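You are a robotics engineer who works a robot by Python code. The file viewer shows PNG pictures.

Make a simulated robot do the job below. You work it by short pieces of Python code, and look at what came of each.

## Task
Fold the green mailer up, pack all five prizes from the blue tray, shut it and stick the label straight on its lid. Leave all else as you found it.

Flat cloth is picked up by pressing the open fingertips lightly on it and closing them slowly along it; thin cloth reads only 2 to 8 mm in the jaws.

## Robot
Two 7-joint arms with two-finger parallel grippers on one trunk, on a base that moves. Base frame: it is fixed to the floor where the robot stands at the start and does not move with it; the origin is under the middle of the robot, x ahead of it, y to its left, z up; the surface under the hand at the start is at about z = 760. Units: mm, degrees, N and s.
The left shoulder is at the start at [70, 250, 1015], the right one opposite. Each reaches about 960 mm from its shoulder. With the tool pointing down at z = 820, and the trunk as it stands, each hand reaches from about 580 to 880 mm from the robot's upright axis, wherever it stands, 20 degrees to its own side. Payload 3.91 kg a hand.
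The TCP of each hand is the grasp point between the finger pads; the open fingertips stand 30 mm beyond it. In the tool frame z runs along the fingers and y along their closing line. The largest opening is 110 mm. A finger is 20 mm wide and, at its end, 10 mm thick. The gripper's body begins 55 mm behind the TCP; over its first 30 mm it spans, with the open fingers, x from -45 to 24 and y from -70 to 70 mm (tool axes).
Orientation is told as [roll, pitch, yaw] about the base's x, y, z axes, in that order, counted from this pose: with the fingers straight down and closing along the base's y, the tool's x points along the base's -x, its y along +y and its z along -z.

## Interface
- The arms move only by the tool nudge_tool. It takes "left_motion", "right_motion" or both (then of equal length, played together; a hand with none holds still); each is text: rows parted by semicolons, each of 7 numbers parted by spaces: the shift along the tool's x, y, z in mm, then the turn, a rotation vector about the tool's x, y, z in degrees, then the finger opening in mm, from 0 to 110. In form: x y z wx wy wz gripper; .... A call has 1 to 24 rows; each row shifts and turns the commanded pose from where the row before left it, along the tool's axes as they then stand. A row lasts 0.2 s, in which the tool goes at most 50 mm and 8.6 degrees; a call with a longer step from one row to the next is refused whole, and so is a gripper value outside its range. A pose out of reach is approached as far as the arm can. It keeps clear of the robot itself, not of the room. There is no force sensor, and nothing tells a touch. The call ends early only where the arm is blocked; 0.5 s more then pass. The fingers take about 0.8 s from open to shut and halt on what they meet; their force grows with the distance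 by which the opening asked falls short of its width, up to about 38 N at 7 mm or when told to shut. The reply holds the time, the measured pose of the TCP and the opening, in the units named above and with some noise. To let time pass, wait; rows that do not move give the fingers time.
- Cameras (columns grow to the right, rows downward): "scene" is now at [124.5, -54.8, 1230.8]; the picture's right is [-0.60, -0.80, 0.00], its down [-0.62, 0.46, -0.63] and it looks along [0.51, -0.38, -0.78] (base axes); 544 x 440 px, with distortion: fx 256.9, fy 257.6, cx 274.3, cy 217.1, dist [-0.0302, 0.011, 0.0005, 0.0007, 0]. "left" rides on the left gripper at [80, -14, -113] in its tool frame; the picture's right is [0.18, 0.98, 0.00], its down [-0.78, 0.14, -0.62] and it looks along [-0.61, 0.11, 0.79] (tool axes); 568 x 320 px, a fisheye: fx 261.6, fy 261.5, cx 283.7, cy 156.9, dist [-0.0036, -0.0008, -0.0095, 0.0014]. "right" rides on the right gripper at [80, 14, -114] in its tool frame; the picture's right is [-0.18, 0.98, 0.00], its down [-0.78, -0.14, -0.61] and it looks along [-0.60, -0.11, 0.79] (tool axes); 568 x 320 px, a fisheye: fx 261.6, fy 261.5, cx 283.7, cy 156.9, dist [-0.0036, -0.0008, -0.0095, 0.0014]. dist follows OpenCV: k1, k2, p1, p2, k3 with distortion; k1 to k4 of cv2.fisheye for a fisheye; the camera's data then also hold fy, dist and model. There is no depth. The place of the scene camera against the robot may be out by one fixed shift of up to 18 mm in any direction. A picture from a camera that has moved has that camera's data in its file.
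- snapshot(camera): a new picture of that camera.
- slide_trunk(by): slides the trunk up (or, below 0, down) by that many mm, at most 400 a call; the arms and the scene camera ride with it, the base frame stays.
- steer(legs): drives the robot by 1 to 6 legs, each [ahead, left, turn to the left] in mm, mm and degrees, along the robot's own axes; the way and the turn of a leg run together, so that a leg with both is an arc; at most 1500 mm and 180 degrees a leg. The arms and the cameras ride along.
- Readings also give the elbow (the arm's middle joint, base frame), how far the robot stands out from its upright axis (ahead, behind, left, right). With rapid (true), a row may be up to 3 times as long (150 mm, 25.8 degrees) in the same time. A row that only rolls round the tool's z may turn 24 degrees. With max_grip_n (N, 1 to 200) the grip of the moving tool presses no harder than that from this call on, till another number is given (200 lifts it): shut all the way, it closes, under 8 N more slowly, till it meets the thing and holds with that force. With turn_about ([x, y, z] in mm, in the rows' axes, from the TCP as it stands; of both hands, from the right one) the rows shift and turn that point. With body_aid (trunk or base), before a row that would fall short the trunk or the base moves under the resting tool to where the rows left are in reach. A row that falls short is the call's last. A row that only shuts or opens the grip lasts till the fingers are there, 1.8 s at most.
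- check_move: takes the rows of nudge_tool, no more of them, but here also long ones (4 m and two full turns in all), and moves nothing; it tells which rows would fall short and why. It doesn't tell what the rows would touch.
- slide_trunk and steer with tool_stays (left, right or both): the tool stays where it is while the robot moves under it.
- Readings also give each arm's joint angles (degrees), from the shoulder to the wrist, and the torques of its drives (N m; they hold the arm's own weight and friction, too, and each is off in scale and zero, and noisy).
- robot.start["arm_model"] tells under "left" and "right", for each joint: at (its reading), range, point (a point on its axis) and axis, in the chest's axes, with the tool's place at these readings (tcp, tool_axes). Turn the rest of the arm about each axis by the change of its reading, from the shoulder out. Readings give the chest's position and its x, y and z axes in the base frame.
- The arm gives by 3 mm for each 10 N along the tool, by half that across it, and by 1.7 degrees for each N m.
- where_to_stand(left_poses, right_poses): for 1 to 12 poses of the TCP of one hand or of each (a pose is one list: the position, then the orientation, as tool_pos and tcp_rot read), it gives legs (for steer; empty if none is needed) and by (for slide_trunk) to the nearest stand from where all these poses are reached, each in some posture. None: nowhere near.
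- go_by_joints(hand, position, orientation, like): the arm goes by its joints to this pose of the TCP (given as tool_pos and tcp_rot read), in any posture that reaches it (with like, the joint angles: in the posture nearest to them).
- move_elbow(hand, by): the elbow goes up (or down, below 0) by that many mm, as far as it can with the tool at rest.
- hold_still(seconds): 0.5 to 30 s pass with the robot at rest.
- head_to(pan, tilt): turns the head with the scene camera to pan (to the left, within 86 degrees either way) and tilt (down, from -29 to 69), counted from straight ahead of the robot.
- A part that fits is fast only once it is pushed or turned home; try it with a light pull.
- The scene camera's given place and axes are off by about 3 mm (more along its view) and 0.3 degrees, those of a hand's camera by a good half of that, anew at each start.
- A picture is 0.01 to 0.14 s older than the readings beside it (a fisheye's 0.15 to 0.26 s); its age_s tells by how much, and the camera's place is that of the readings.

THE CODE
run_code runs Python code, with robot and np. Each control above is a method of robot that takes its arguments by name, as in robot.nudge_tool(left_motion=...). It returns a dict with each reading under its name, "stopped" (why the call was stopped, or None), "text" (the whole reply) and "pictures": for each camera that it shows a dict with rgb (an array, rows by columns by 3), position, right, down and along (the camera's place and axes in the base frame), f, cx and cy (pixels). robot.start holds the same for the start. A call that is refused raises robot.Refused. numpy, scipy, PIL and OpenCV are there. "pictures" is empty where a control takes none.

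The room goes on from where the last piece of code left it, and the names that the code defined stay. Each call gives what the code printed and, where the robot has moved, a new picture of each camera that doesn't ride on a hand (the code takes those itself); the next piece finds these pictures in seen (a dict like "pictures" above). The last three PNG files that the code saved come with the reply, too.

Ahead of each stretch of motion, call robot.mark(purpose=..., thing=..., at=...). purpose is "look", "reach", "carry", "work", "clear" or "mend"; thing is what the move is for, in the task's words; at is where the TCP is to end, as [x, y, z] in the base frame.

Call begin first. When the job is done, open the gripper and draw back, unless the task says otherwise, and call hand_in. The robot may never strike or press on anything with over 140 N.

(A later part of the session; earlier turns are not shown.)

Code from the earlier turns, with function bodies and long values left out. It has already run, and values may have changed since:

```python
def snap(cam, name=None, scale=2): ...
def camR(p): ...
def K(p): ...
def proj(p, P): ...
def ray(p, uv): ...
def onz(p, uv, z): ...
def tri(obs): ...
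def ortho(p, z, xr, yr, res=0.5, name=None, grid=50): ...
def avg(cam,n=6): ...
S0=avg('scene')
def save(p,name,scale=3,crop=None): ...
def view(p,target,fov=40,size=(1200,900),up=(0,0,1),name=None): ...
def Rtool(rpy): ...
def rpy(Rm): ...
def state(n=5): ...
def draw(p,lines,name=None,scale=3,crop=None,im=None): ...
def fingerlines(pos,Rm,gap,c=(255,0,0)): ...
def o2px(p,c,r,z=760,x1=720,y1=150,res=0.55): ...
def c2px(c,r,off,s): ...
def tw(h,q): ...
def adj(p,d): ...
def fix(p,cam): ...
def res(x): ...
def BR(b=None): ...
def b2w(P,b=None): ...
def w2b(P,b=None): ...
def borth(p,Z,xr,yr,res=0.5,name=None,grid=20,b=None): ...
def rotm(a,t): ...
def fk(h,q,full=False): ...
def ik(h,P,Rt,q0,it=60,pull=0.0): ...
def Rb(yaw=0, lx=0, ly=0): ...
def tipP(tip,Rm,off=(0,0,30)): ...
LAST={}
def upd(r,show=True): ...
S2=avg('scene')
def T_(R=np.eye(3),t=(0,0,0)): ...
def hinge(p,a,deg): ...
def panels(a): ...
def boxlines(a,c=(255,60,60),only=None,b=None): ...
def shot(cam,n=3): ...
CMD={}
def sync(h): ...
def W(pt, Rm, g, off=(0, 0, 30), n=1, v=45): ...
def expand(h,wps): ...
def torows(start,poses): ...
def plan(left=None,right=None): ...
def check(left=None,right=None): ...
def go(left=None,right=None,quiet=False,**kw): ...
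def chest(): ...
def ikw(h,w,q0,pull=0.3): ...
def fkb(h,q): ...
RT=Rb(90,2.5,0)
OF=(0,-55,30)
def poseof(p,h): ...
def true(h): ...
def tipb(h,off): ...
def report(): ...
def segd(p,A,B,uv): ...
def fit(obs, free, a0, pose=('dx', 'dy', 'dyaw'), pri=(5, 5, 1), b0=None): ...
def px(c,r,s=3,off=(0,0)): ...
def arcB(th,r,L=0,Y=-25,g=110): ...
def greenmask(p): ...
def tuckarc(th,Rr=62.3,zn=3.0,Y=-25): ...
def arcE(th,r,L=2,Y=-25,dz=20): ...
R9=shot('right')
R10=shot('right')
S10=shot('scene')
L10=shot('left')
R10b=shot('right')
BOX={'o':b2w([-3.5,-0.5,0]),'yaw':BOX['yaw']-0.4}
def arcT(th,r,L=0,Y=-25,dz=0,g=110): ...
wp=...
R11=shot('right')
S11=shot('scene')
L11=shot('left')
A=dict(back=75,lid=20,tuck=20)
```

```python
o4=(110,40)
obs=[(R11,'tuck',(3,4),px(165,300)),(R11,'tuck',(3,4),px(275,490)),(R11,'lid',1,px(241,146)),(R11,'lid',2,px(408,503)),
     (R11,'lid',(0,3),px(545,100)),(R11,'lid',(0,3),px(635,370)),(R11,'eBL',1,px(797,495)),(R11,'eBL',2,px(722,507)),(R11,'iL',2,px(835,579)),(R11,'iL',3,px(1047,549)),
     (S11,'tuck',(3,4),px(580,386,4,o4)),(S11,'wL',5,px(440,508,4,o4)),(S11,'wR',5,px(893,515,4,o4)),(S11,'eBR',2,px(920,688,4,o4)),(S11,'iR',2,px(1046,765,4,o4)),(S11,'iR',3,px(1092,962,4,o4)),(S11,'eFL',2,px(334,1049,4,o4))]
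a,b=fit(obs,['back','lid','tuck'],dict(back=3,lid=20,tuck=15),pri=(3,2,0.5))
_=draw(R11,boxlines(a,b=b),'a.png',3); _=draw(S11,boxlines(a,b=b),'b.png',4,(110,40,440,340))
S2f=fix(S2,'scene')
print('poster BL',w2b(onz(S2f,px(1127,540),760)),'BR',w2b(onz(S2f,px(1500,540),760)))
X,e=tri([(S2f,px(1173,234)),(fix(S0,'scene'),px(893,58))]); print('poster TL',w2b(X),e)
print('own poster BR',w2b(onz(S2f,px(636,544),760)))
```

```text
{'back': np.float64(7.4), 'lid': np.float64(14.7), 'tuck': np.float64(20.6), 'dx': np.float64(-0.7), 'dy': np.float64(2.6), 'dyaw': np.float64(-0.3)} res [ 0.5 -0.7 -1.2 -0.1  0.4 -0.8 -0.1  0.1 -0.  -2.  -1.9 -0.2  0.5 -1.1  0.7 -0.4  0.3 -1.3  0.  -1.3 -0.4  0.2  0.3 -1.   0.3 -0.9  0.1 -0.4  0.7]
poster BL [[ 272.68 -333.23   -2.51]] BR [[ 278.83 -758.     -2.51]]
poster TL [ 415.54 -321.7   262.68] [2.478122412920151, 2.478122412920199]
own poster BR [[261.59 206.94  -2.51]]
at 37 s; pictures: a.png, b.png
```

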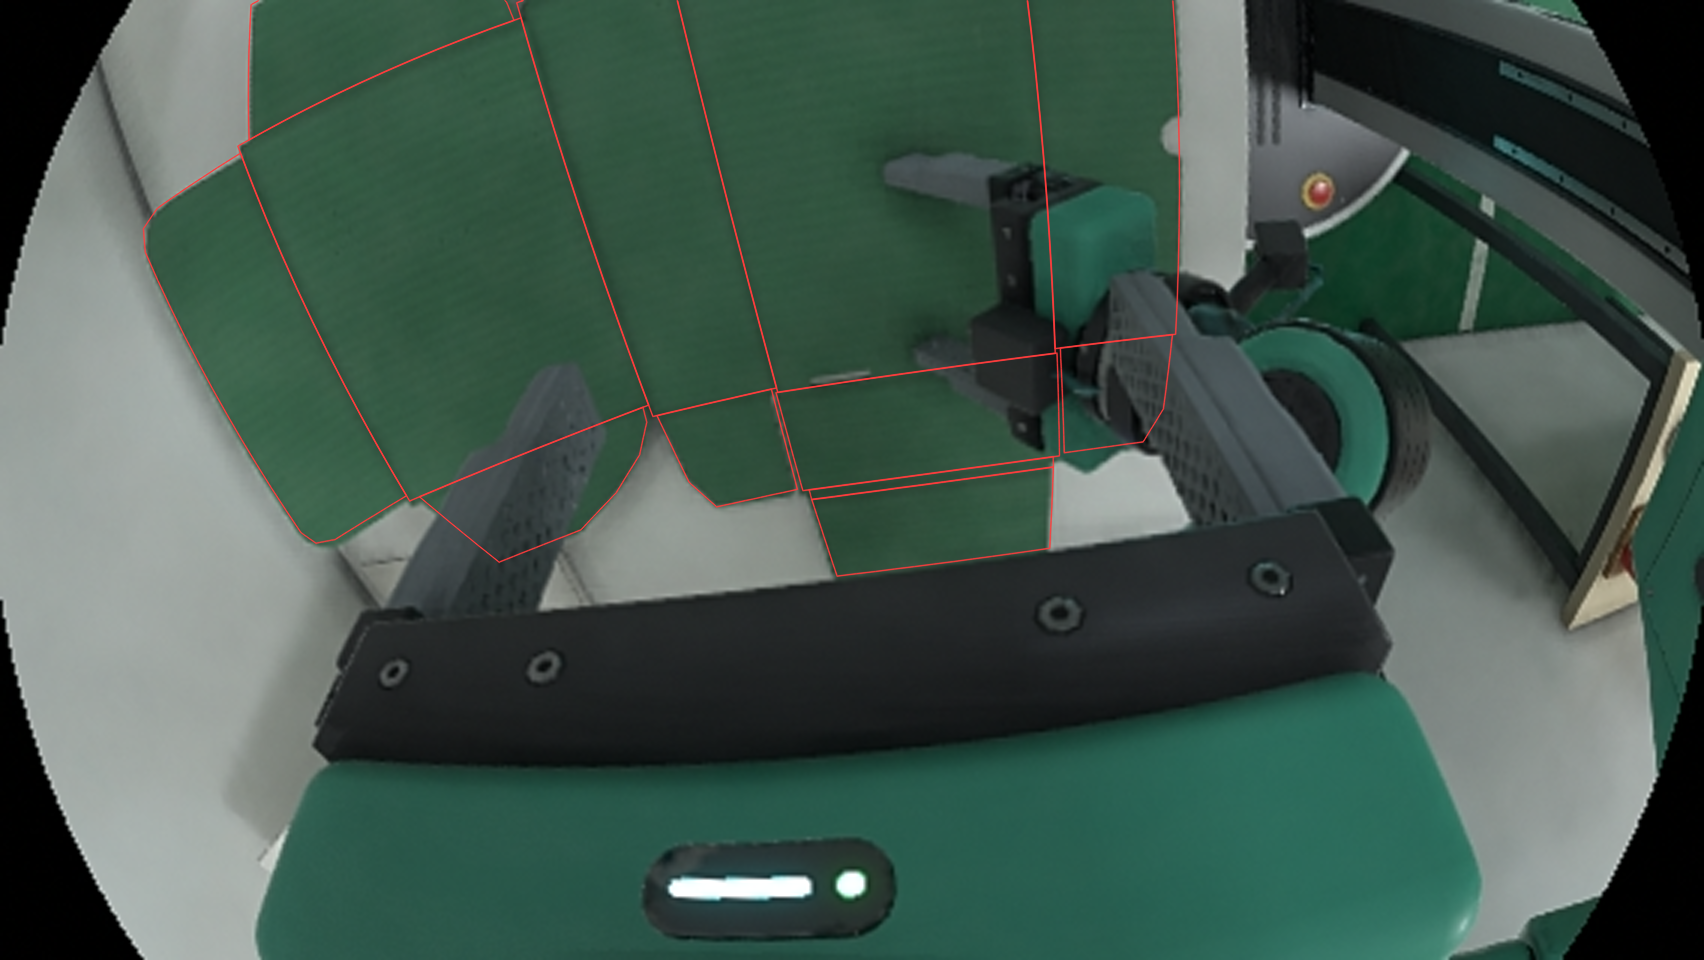

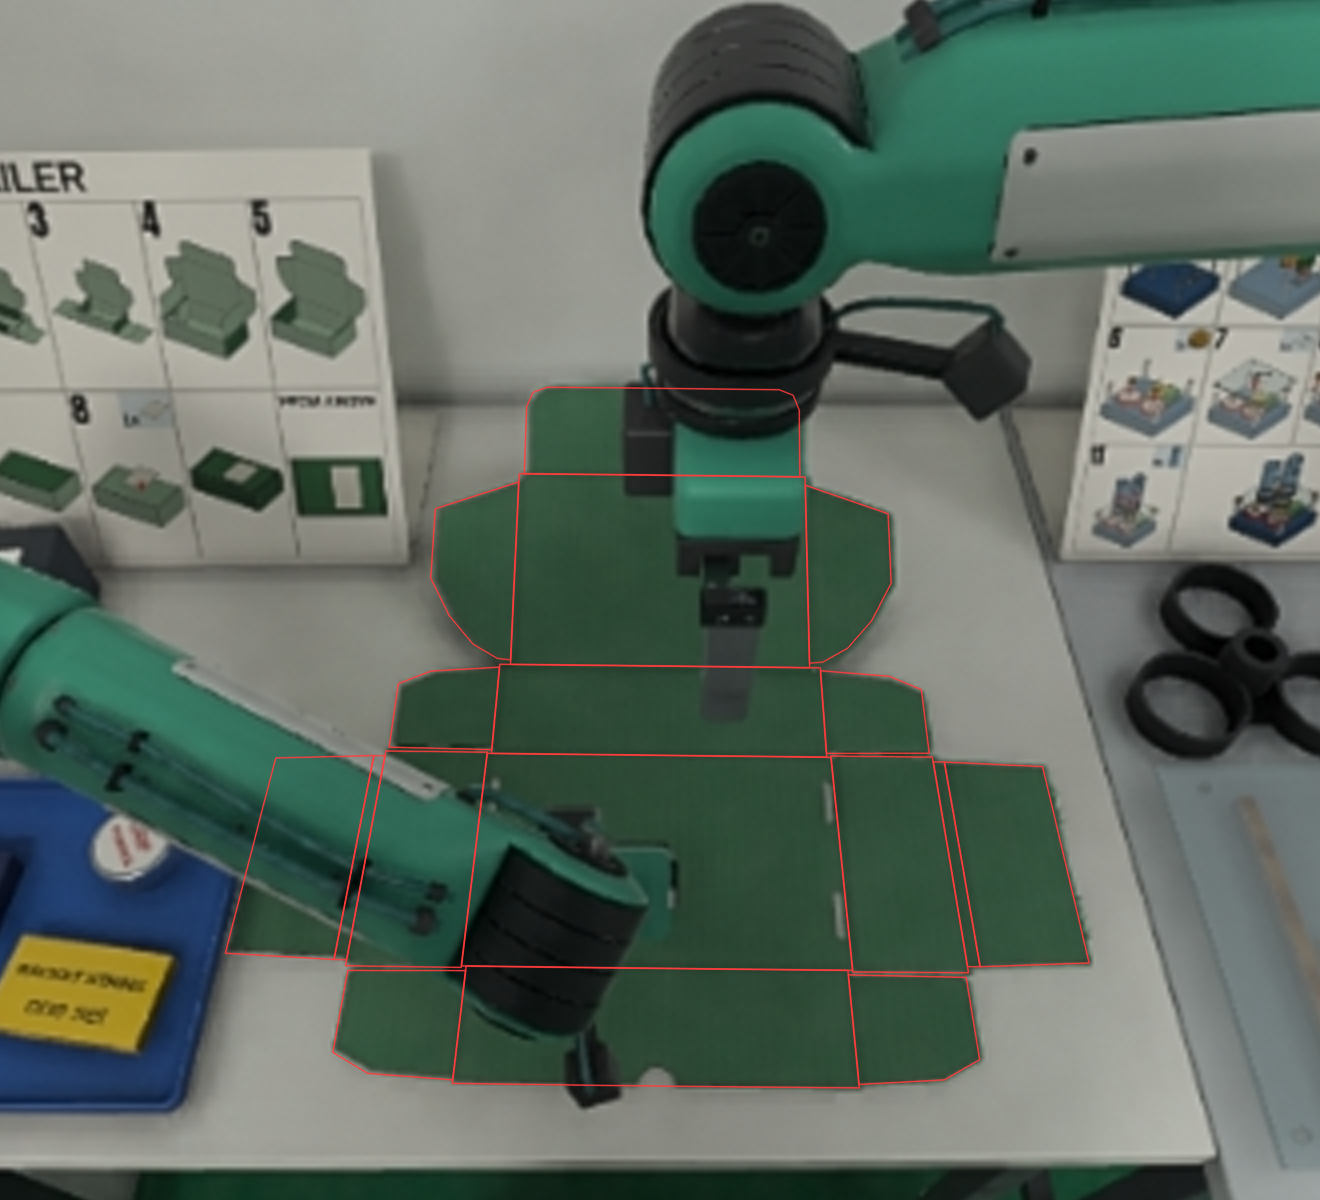

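```python
BOX={'o':b2w([-0.7,1.0,0]),'yaw':BOX['yaw']-0.25}
def wingW(b,a,w,s=90,d=24,g=0,side=-1,n=1):
    b,a,w=np.radians([b,a,w]); H=np.array([79+73.5*np.cos(b),0,73.5*np.sin(b)-0.8])
    es=np.array([np.cos(a),0,np.sin(a)]); nn=np.array([-np.sin(a),0,np.cos(a)]); Y=np.array([0,side,0.])
    o=Y*np.cos(w)+nn*np.sin(w); z=-o; x=-es; Rm=np.stack([x,np.cross(z,x),z],1)
    return W(H+s*es+112*Y+d*o,Rm,g,n=n)
# hand outline for clearance checks
def handpts(g):
    P=[]
    def box(x,y,z,k=4):
        P.extend([(a,b,c) for a in np.linspace(*x,k) for b in np.linspace(*y,k) for c in np.linspace(*z,k)])
    for s in(1,-1):
        box((-10,10),(s*g/2,s*(g/2+10)),(5,30)); box((-10,10),(s*g/2,s*(g/2+15)),(-55,5),5)
    box((-24,24),(-max(62,g/2+15),max(62,g/2+15)),(-112,-55),7); box((-45,-24),(-22,22),(-120,-75))
    box((65,105),(-32,32),(-140,-100)); box((-36,36),(-36,36),(-150,-112)); box((-48,48),(-48,48),(-235,-150))
    return np.array(P)
def lowest(w): return w2b(w['P']+handpts(w['g'])@w['R'].T).min(0)[2]
def simarm(h,wps,q=None):
    q=LAST[h+'_joint angles'] if q is None else q; out=[]
    for i,p in enumerate(expand(h,wps)):
        c,A=chest(); q,e,mg=ik(h,A.T@(p['P']-c),A.T@p['R'],q,12,0.15); out.append((i,q.round(0),round(e,1),fkb(h,q)[1][3].round(0),round(lowest(p))))
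    return out
appr=[wingW(7,22,35,d=140,g=76),wingW(7,22,28,d=85,g=74),wingW(7,22,28,d=24,g=74)]
fold=[wingW(*a) for a in[(7,22,28),(20,30,25),(35,42,20),(50,54,15),(65,66,10),(80,78,5),(95,88,0),(110,92,-4),(125,92,-8)]]
for o in simarm('right',appr+fold): print(*o)
check(right=appr); check(right=appr+fold)
```

```text
0 [101.  32. -96. 114. 101. -81.  -2.] 0.0 [ -32. -424.  469.] 222
1 [ 98.  36. -96. 113. 101. -78.  -2.] 0.0 [ -46. -452.  452.] 208
2 [ 96.  41. -95. 111. 103. -74.  -3.] 0.0 [ -61. -476.  436.] 194
3 [ 93.  44. -94. 109. 104. -71.  -3.] 0.0 [ -76. -497.  420.] 180
4 [ 90.  48. -94. 107. 107. -67.  -4.] 0.0 [ -92. -514.  406.] 166
5 [ 87.  51. -93. 105. 109. -64.  -5.] 0.0 [-107. -528.  393.] 152
6 [ 84.  53. -92. 102. 113. -60.  -6.] 0.0 [-120. -539.  381.] 139
7 [ 81.  55. -90.  99. 117. -57.  -7.] 0.0 [-132. -548.  369.] 125
8 [ 78.  57. -89.  96. 121. -54.  -9.] 0.0 [-143. -555.  357.] 112
9 [ 75.  58. -87.  93. 126. -51. -10.] 0.0 [-152. -559.  346.] 100
10 [ 71.  58. -85.  90. 132. -49. -12.] 0.0 [-160. -562.  334.] 88
11 [ 66.  59. -82.  86. 136. -47. -13.] 0.0 [-167. -563.  319.] 76
12 [ 61.  55. -77.  82. 138. -48. -17.] 0.0 [-156. -547.  292.] 56
13 [ 56.  50. -72.  78. 138. -50. -20.] 0.0 [-147. -528.  263.] 37
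14 [ 55.  47. -72.  77. 136. -48. -19.] 0.0 [-137. -512.  249.] 23
15 [ 55.  44. -72.  76. 134. -47. -18.] 0.0 [-125. -495.  238.] 10
16 [ 55.  44. -72.  76. 134. -47. -18.] 0.0 [-126. -495.  238.] 30
17 [ 53.  45. -69.  78. 135. -46. -21.] 0.0 [-135. -502.  235.] 39
18 [ 51.  46. -66.  81. 135. -45. -25.] 0.0 [-144. -508.  231.] 48
19 [ 47.  47. -62.  83. 136. -45. -31.] 0.0 [-159. -514.  221.] 48
20 [ 44.  48. -56.  86. 136. -45. -37.] 0.0 [-173. -517.  210.] 48
21 [ 39.  48. -51.  88. 136. -46. -43.] 0.0 [-187. -518.  198.] 48
22 [ 36.  47. -46.  90. 136. -48. -49.] 0.0 [-201. -518.  186.] 49
23 [ 32.  47. -41.  92. 136. -50. -55.] 0.0 [-214. -516.  175.] 49
24 [ 28.  46. -37.  94. 136. -53. -61.] 0.0 [-226. -514.  164.] 50
25 [ 25.  46. -34.  95. 136. -56. -66.] 0.0 [-237. -511.  154.] 51
26 [ 23.  45. -30.  97. 135. -58. -72.] 0.0 [-247. -509.  146.] 53
27 [ 21.  45. -28.  98. 135. -61. -76.] 0.0 [-255. -507.  140.] 54
28 [ 19.  44. -27.  99. 135. -64. -81.] 0.0 [-262. -506.  135.] 56
29 [ 18.  44. -26. 100. 135. -68. -85.] 0.0 [-270. -506.  133.] 53
30 [ 17.  44. -26. 100. 135. -72. -86.] 0.0 [-271. -504.  130.] 44
16 rows: every row is in reach
31 rows: every row is in reach
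at 37 s; pictures: scene
```

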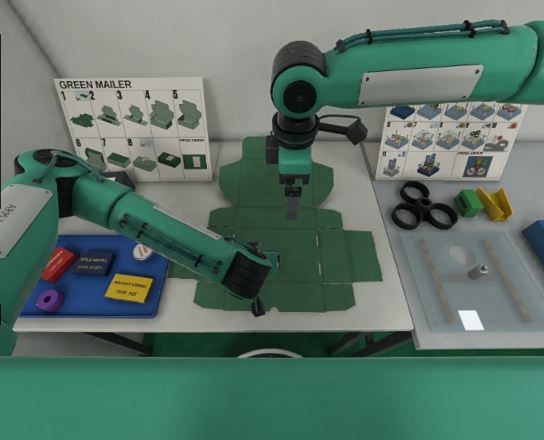

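```python
robot.mark(purpose="mend", thing="green mailer (pinch the lid by its wing)", at=appr[2]['P'].round().tolist())
r=go(right=appr[:2])
R12=shot('right'); A=dict(back=7,lid=15,tuck=20.6)
_=draw(R12,boxlines(A)+fingerlines(appr[2]['P'],appr[2]['R'],74,(0,255,255)),'a.png',3)
```

```text
t 41.1 rows 14
 left: tip [-7.3 53.   3.4] err [-2.3 -1.3  2.6] [-0.1 -0.2 -0.2] rd [-2.5 -2.   4.9] gap 90.2 q [  73.   20. -116.  124.   26.  -90.  117.] tau [14.4  0.7  4.4  2.5  0.6  0.6  0.2] elb [-20. 388. 287.]
 right: tip [ 223.2 -188.9   79.1] err [ 2.7 -1.9  0.2] [ 0.   0.2 -0.2] rd [-0.5 -0.4 -1.1] gap 73.9 q [ 60.  51. -79.  78. 143. -48. -23.] tau [20.2  5.7  9.2  2.8  0.7  0.   0. ] elb [-140. -532.  277.]
at 41 s; pictures: scene, a.png
```

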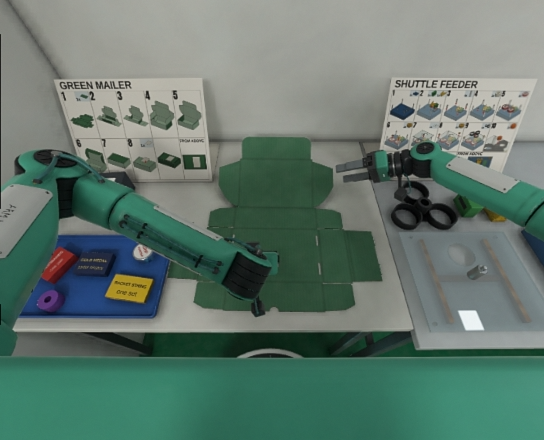

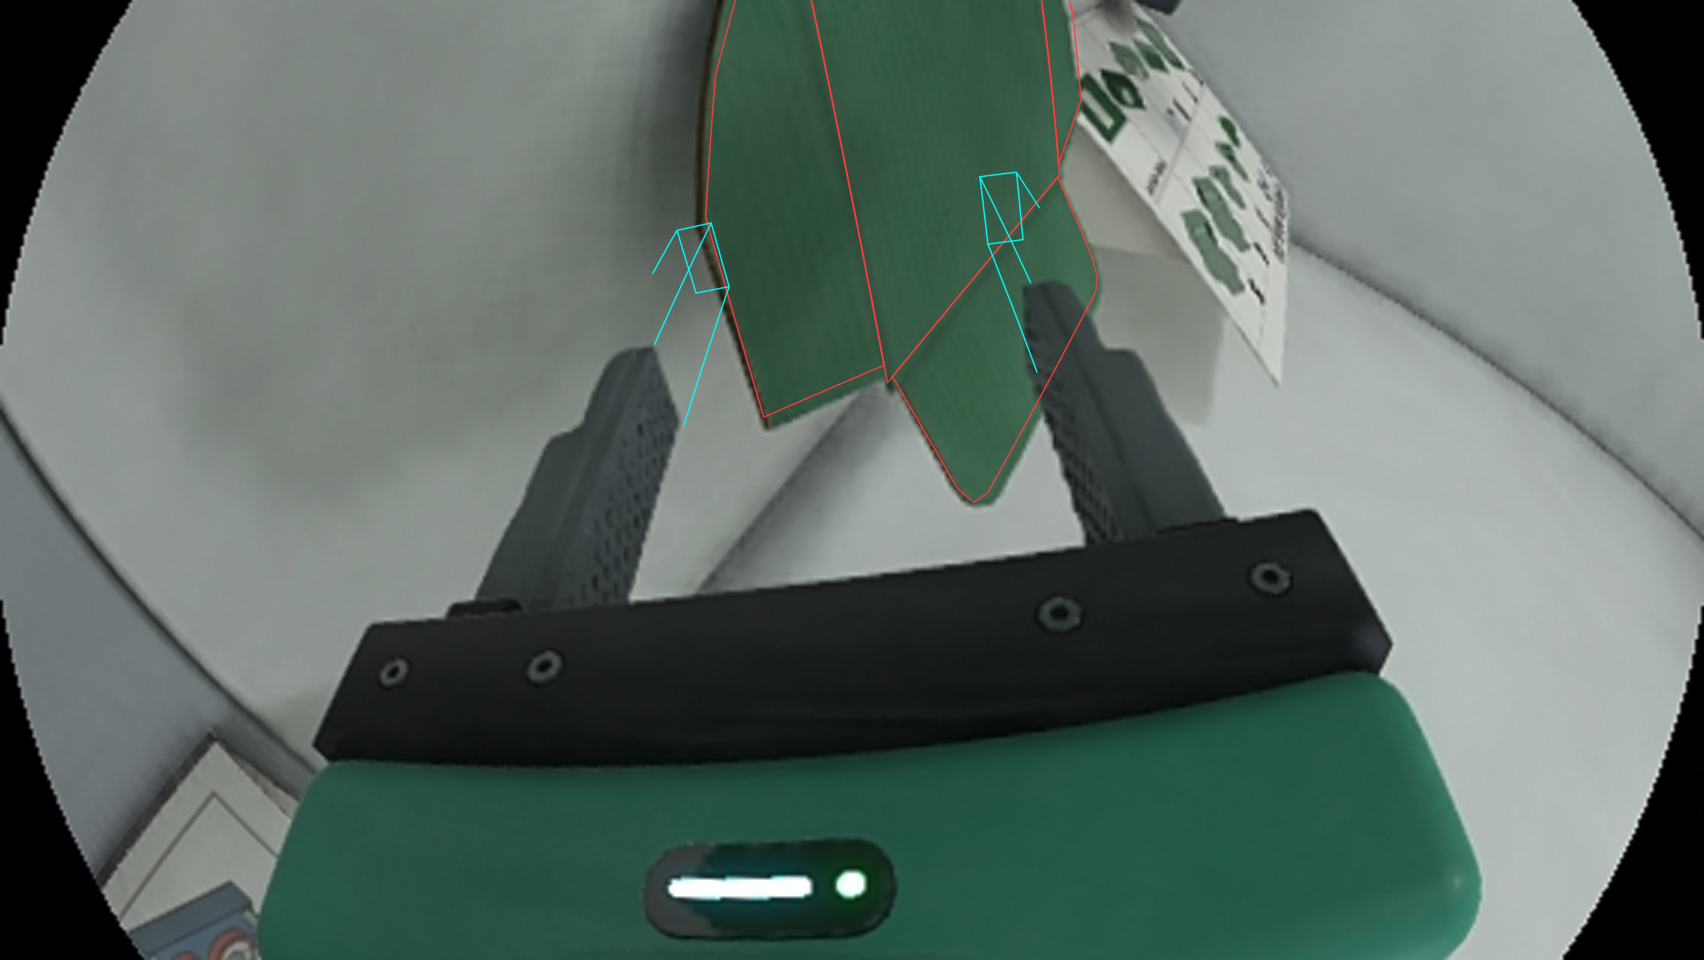

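```python
r=go(right=[wingW(7,22,28,d=55,g=80),wingW(7,22,28,d=25,g=72),wingW(7,22,28,d=25,g=0)])
R13=shot('right'); A=dict(back=7,lid=15,tuck=20.6,wR=28)
_=draw(R13,boxlines(A),'a.png',3)
```

```text
t 42.5 rows 3
 left: tip [-6.2 51.3  5.2] err [-1.3 -3.   4.3] [-0.2 -0.4 -0.2] rd [-2.  -2.2  4.9] gap 90.2 q [  74.   20. -116.  125.   26.  -90.  117.] tau [13.4 -0.2  4.9  1.4  0.4  0.4  0.2] elb [-19. 388. 290.]
 right: tip [ 232.8 -134.1   52.4] err [ 2.  -0.  -0.3] [-0.1 -0.   0.5] rd [ 0.7  0.7 -0.2] gap 2.2 q [ 60.  45. -81.  76. 142. -44. -22.] tau [21.2  4.   9.5  3.9  1.3 -0.1  0.3] elb [-116. -501.  261.]
at 43 s; pictures: scene, a.png
```

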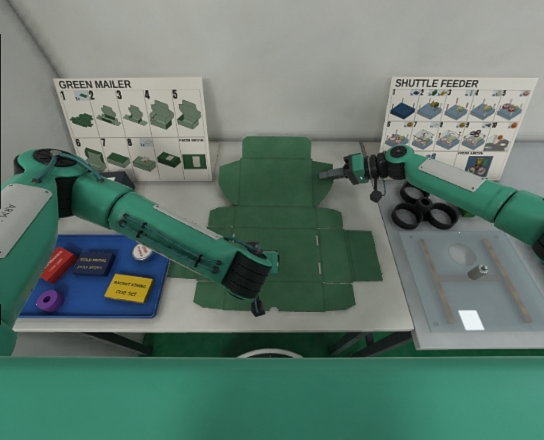

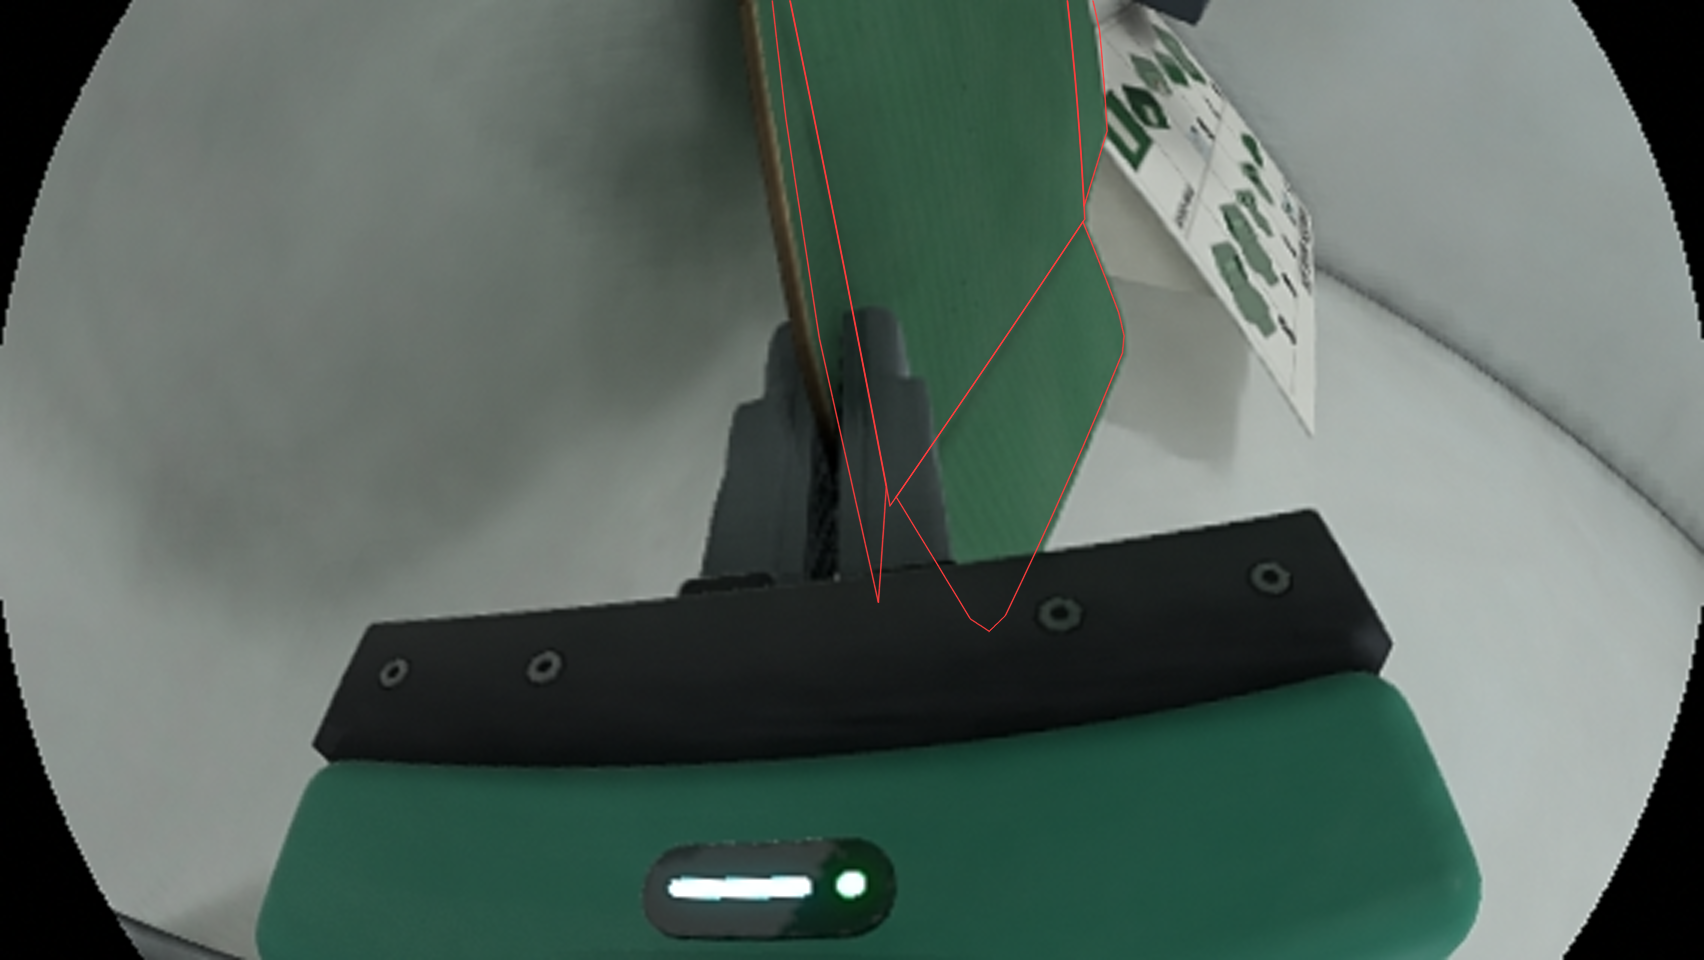

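```python
fold=[wingW(*a,d=25) for a in[(20,30,25),(35,42,21),(50,54,17),(65,66,13),(80,78,9),(92,86,6)]]
robot.mark(purpose="work", thing="green mailer (raise the back wall)", at=fold[-1]['P'].round().tolist())
r=go(right=fold)
R14=shot('right'); S14=shot('scene'); L14=shot('left'); A=dict(back=92,lid=-6,tuck=20.6,wR=6)
_=draw(R14,boxlines(A),'a.png',2); _=draw(S14,boxlines(A),'b.png',4,(110,40,440,340)); _=draw(L14,boxlines(A),'c.png',2)
```

```text
t 45.3 rows 12
 left: tip [-6.3 50.6  4.3] err [-1.2 -3.6  3.5] [-0.1 -0.2 -0.5] rd [-1.6 -3.7  5.4] gap 90.2 q [  74.   20. -116.  125.   26.  -90.  117.] tau [13.5  1.9  3.8  1.6  0.6 -0.3  0.2] elb [-19. 388. 290.]
 right: tip [  82.  -139.7  165.3] err [ 1.5 -2.8  3.1] [-0.9 -1.  -0.6] rd [ 1.8 -1.3  0.1] gap 2.3 q [ 22.  52. -36. 104. 142. -50. -85.] tau [12.8  9.   7.   7.6  2.1 -1.   0.6] elb [-264. -545.  172.]
at 45 s; pictures: scene, a.png, b.png, c.png
```

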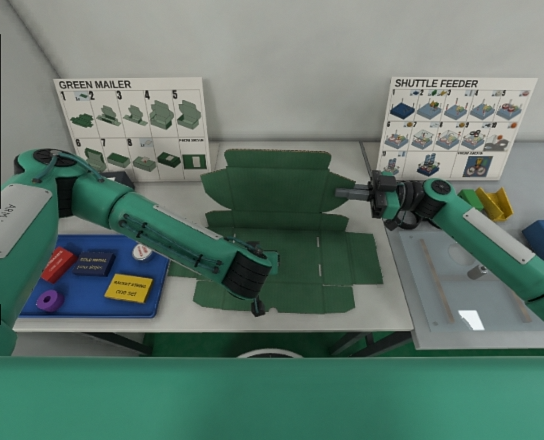

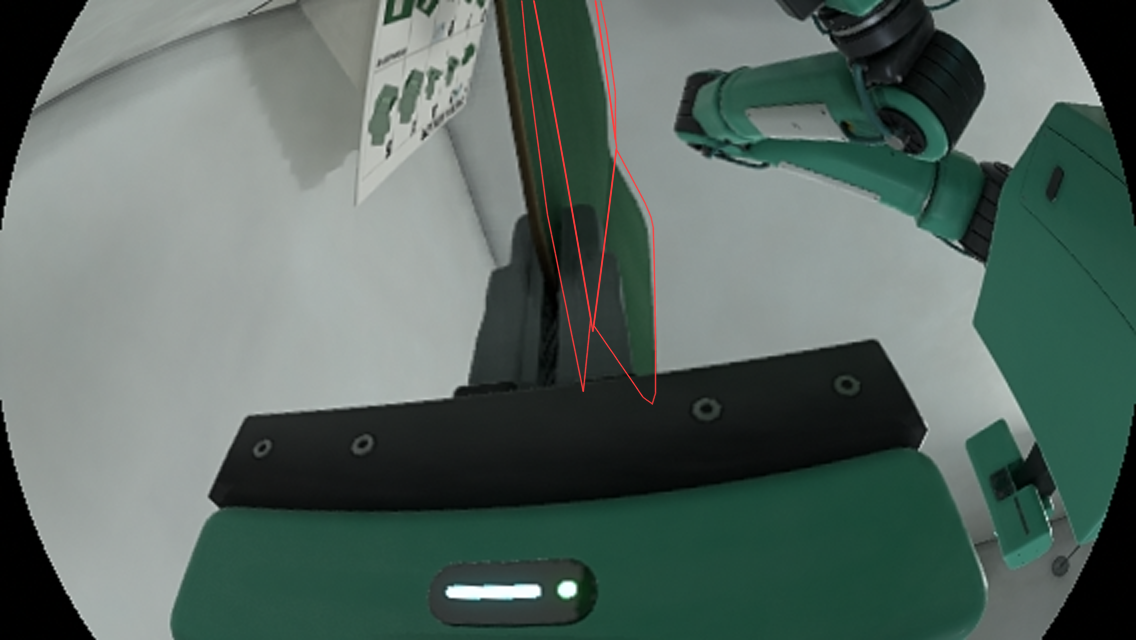

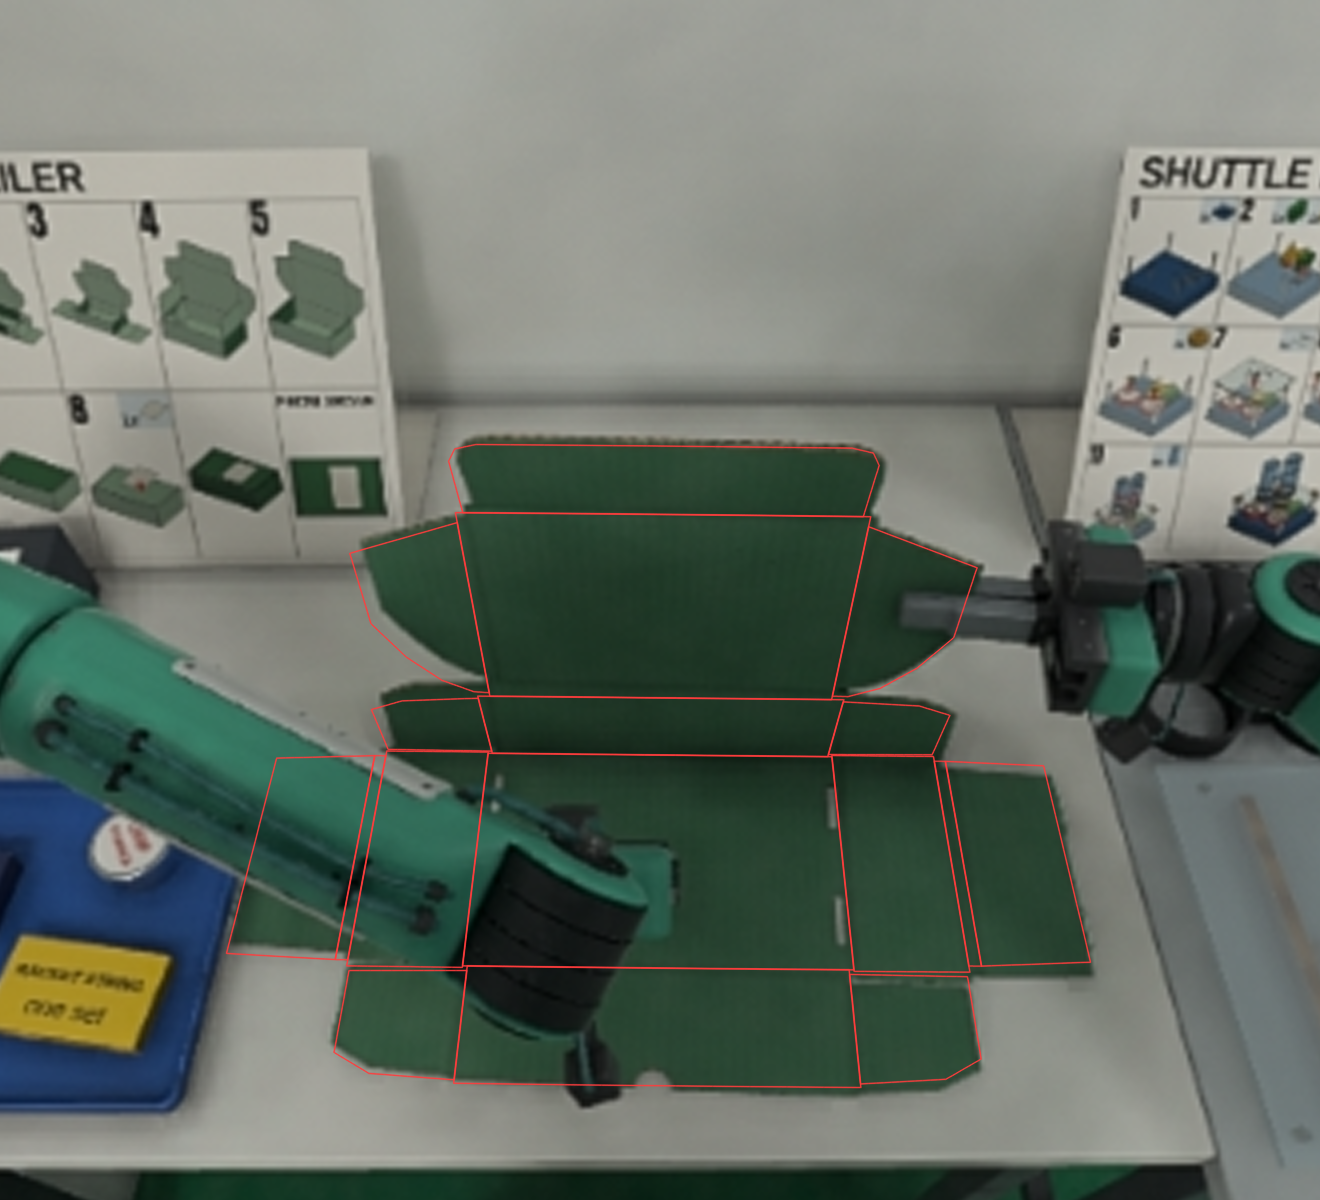

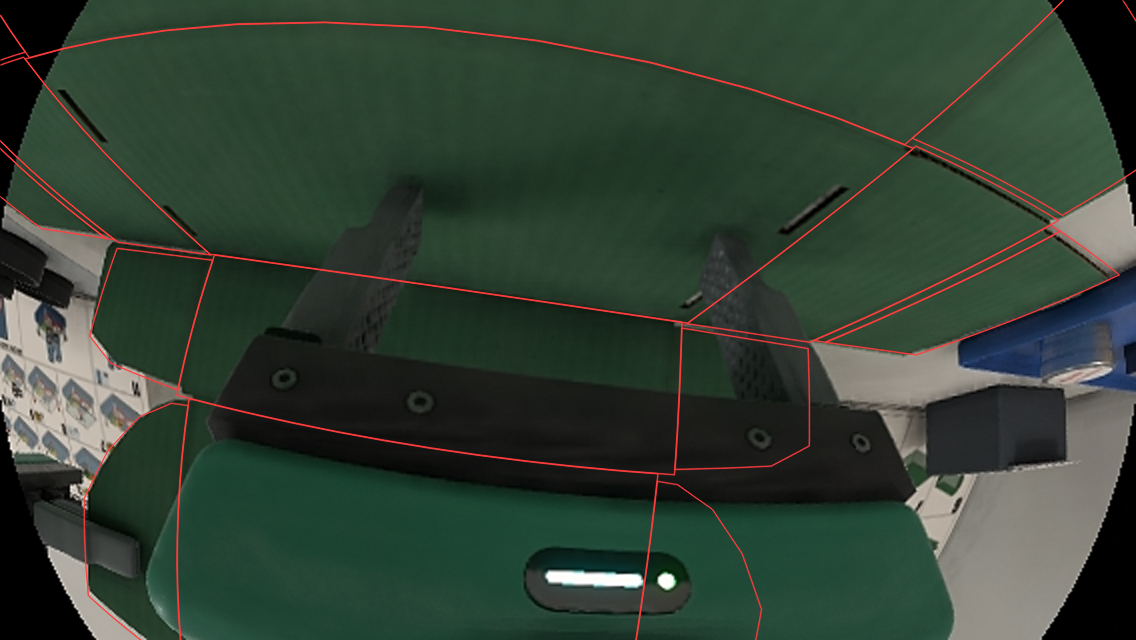

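```python
hl=dict(CMD['left']); hl=dict(P=hl['P']+[0,0,-3.5],R=hl['R'],g=90.,n=1,off=np.zeros(3))
fold=[wingW(92,86,6,d=25)]+[wingW(*a,d=25) for a in[(104,92,3),(116,97,0),(128,100,-3)]]
robot.mark(purpose="work", thing="green mailer (crease the back wall)", at=fold[-1]['P'].round().tolist())
r=go(left=[hl],right=fold)
R15=shot('right'); S15=shot('scene'); L15=shot('left'); A=dict(back=120,lid=-22,tuck=20.6,wR=0)
_=draw(S15,boxlines(A),'b.png',4,(110,40,440,340)); _=draw(L15,boxlines(A),'c.png',2); _=draw(R15,boxlines(A),'a.png',2)
```

```text
t 46.5 rows 4
 left: tip [-6.3 49.8  4.7] err [-1.5 -4.4  7.3] [-0.1 -0.8 -0.5] rd [-1.9 -3.7  8.7] gap 90.2 q [  73.   20. -116.  124.   26.  -90.  117.] tau [11.1  0.9  1.1  0.8  2.   1.   0.2] elb [-20. 385. 286.]
 right: tip [  17.6 -137.9  152.5] err [-2.1 -1.   6.9] [-0.6 -0.4 -0.4] rd [ 0.2 -1.5  6.2] gap 2.1 q [  17.   53.  -34.  107.  142.  -58. -101.] tau [ 8.5 11.   4.3  2.3 -0.1 -0.   0.1] elb [-288. -549.  171.]
at 47 s; pictures: scene, b.png, c.png, a.png
```

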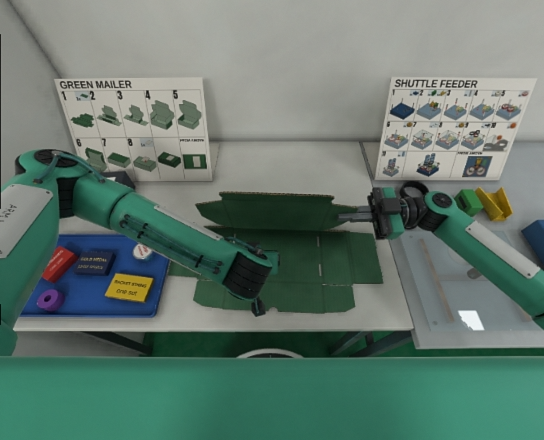

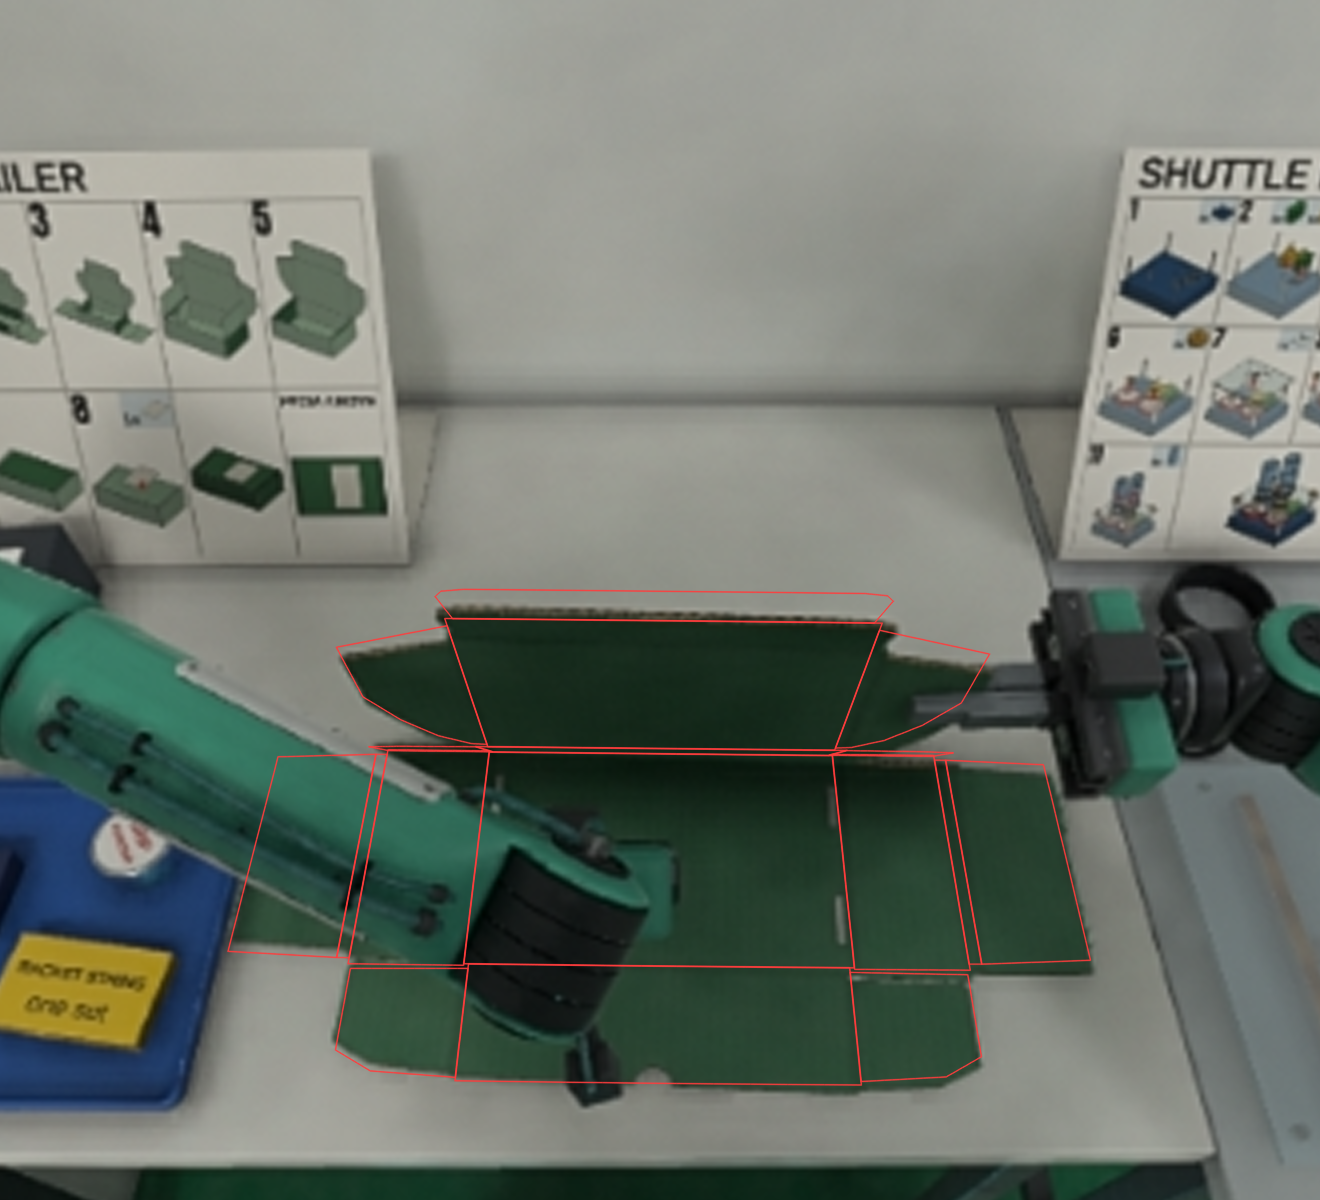

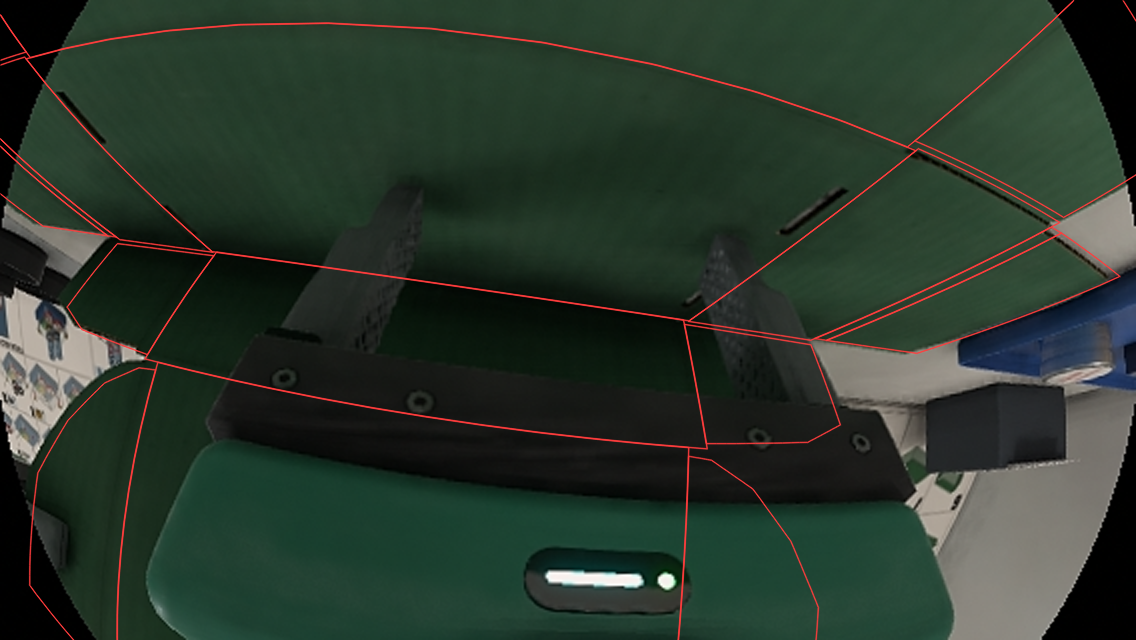

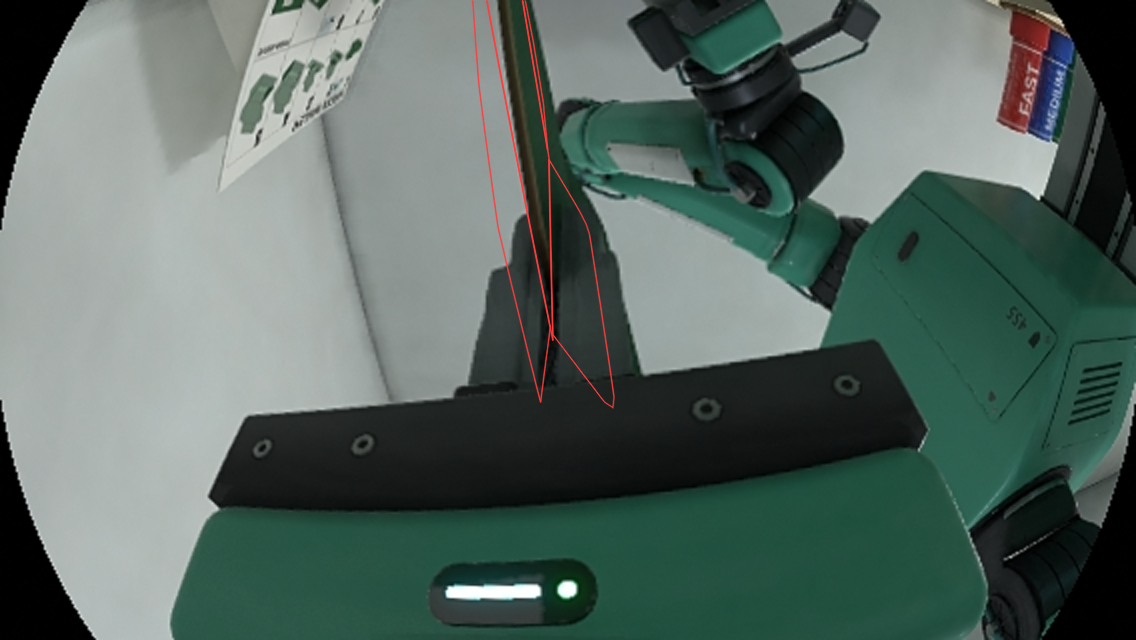

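```python
fold=[wingW(*a,d=25,s=92) for a in[(118,90,-3),(108,78,-3),(98,68,-3),(92,74,0)]]+[wingW(92,78,0,d=25,s=92,g=8),wingW(92,78,0,d=25,s=92,g=90)]
r=go(right=fold)
R16=shot('right'); S16=shot('scene'); L16=shot('left'); A=dict(back=90,lid=-10,tuck=20.6,wR=0)
_=draw(S16,boxlines(A),'b.png',4,(110,40,440,340)); _=draw(L16,boxlines(A),'c.png',2); _=draw(R16,boxlines(A),'a.png',2)
```

```text
t 48.8 rows 9
 left: tip [-4.7 51.3  3.5] err [ 0.2 -2.9  6.1] [-0.1 -0.7 -0.4] rd [-1.7 -3.7  8.7] gap 90.2 q [  73.   20. -116.  124.   26.  -90.  117.] tau [10.6  0.3  1.4  1.4  1.5  0.9  0.2] elb [-20. 385. 286.]
 right: tip [  95.8 -138.1  164.5] err [ 0.1 -1.1  1.8] [ 0.1 -0.1 -0.2] rd [ 0.3 -0.3  0.1] gap 89.4 q [ 26.  48. -36.  96. 142. -61. -76.] tau [14.6  9.2  8.   4.9  1.  -0.2 -0. ] elb [-235. -522.  162.]
at 49 s; pictures: scene, b.png, c.png, a.png
```

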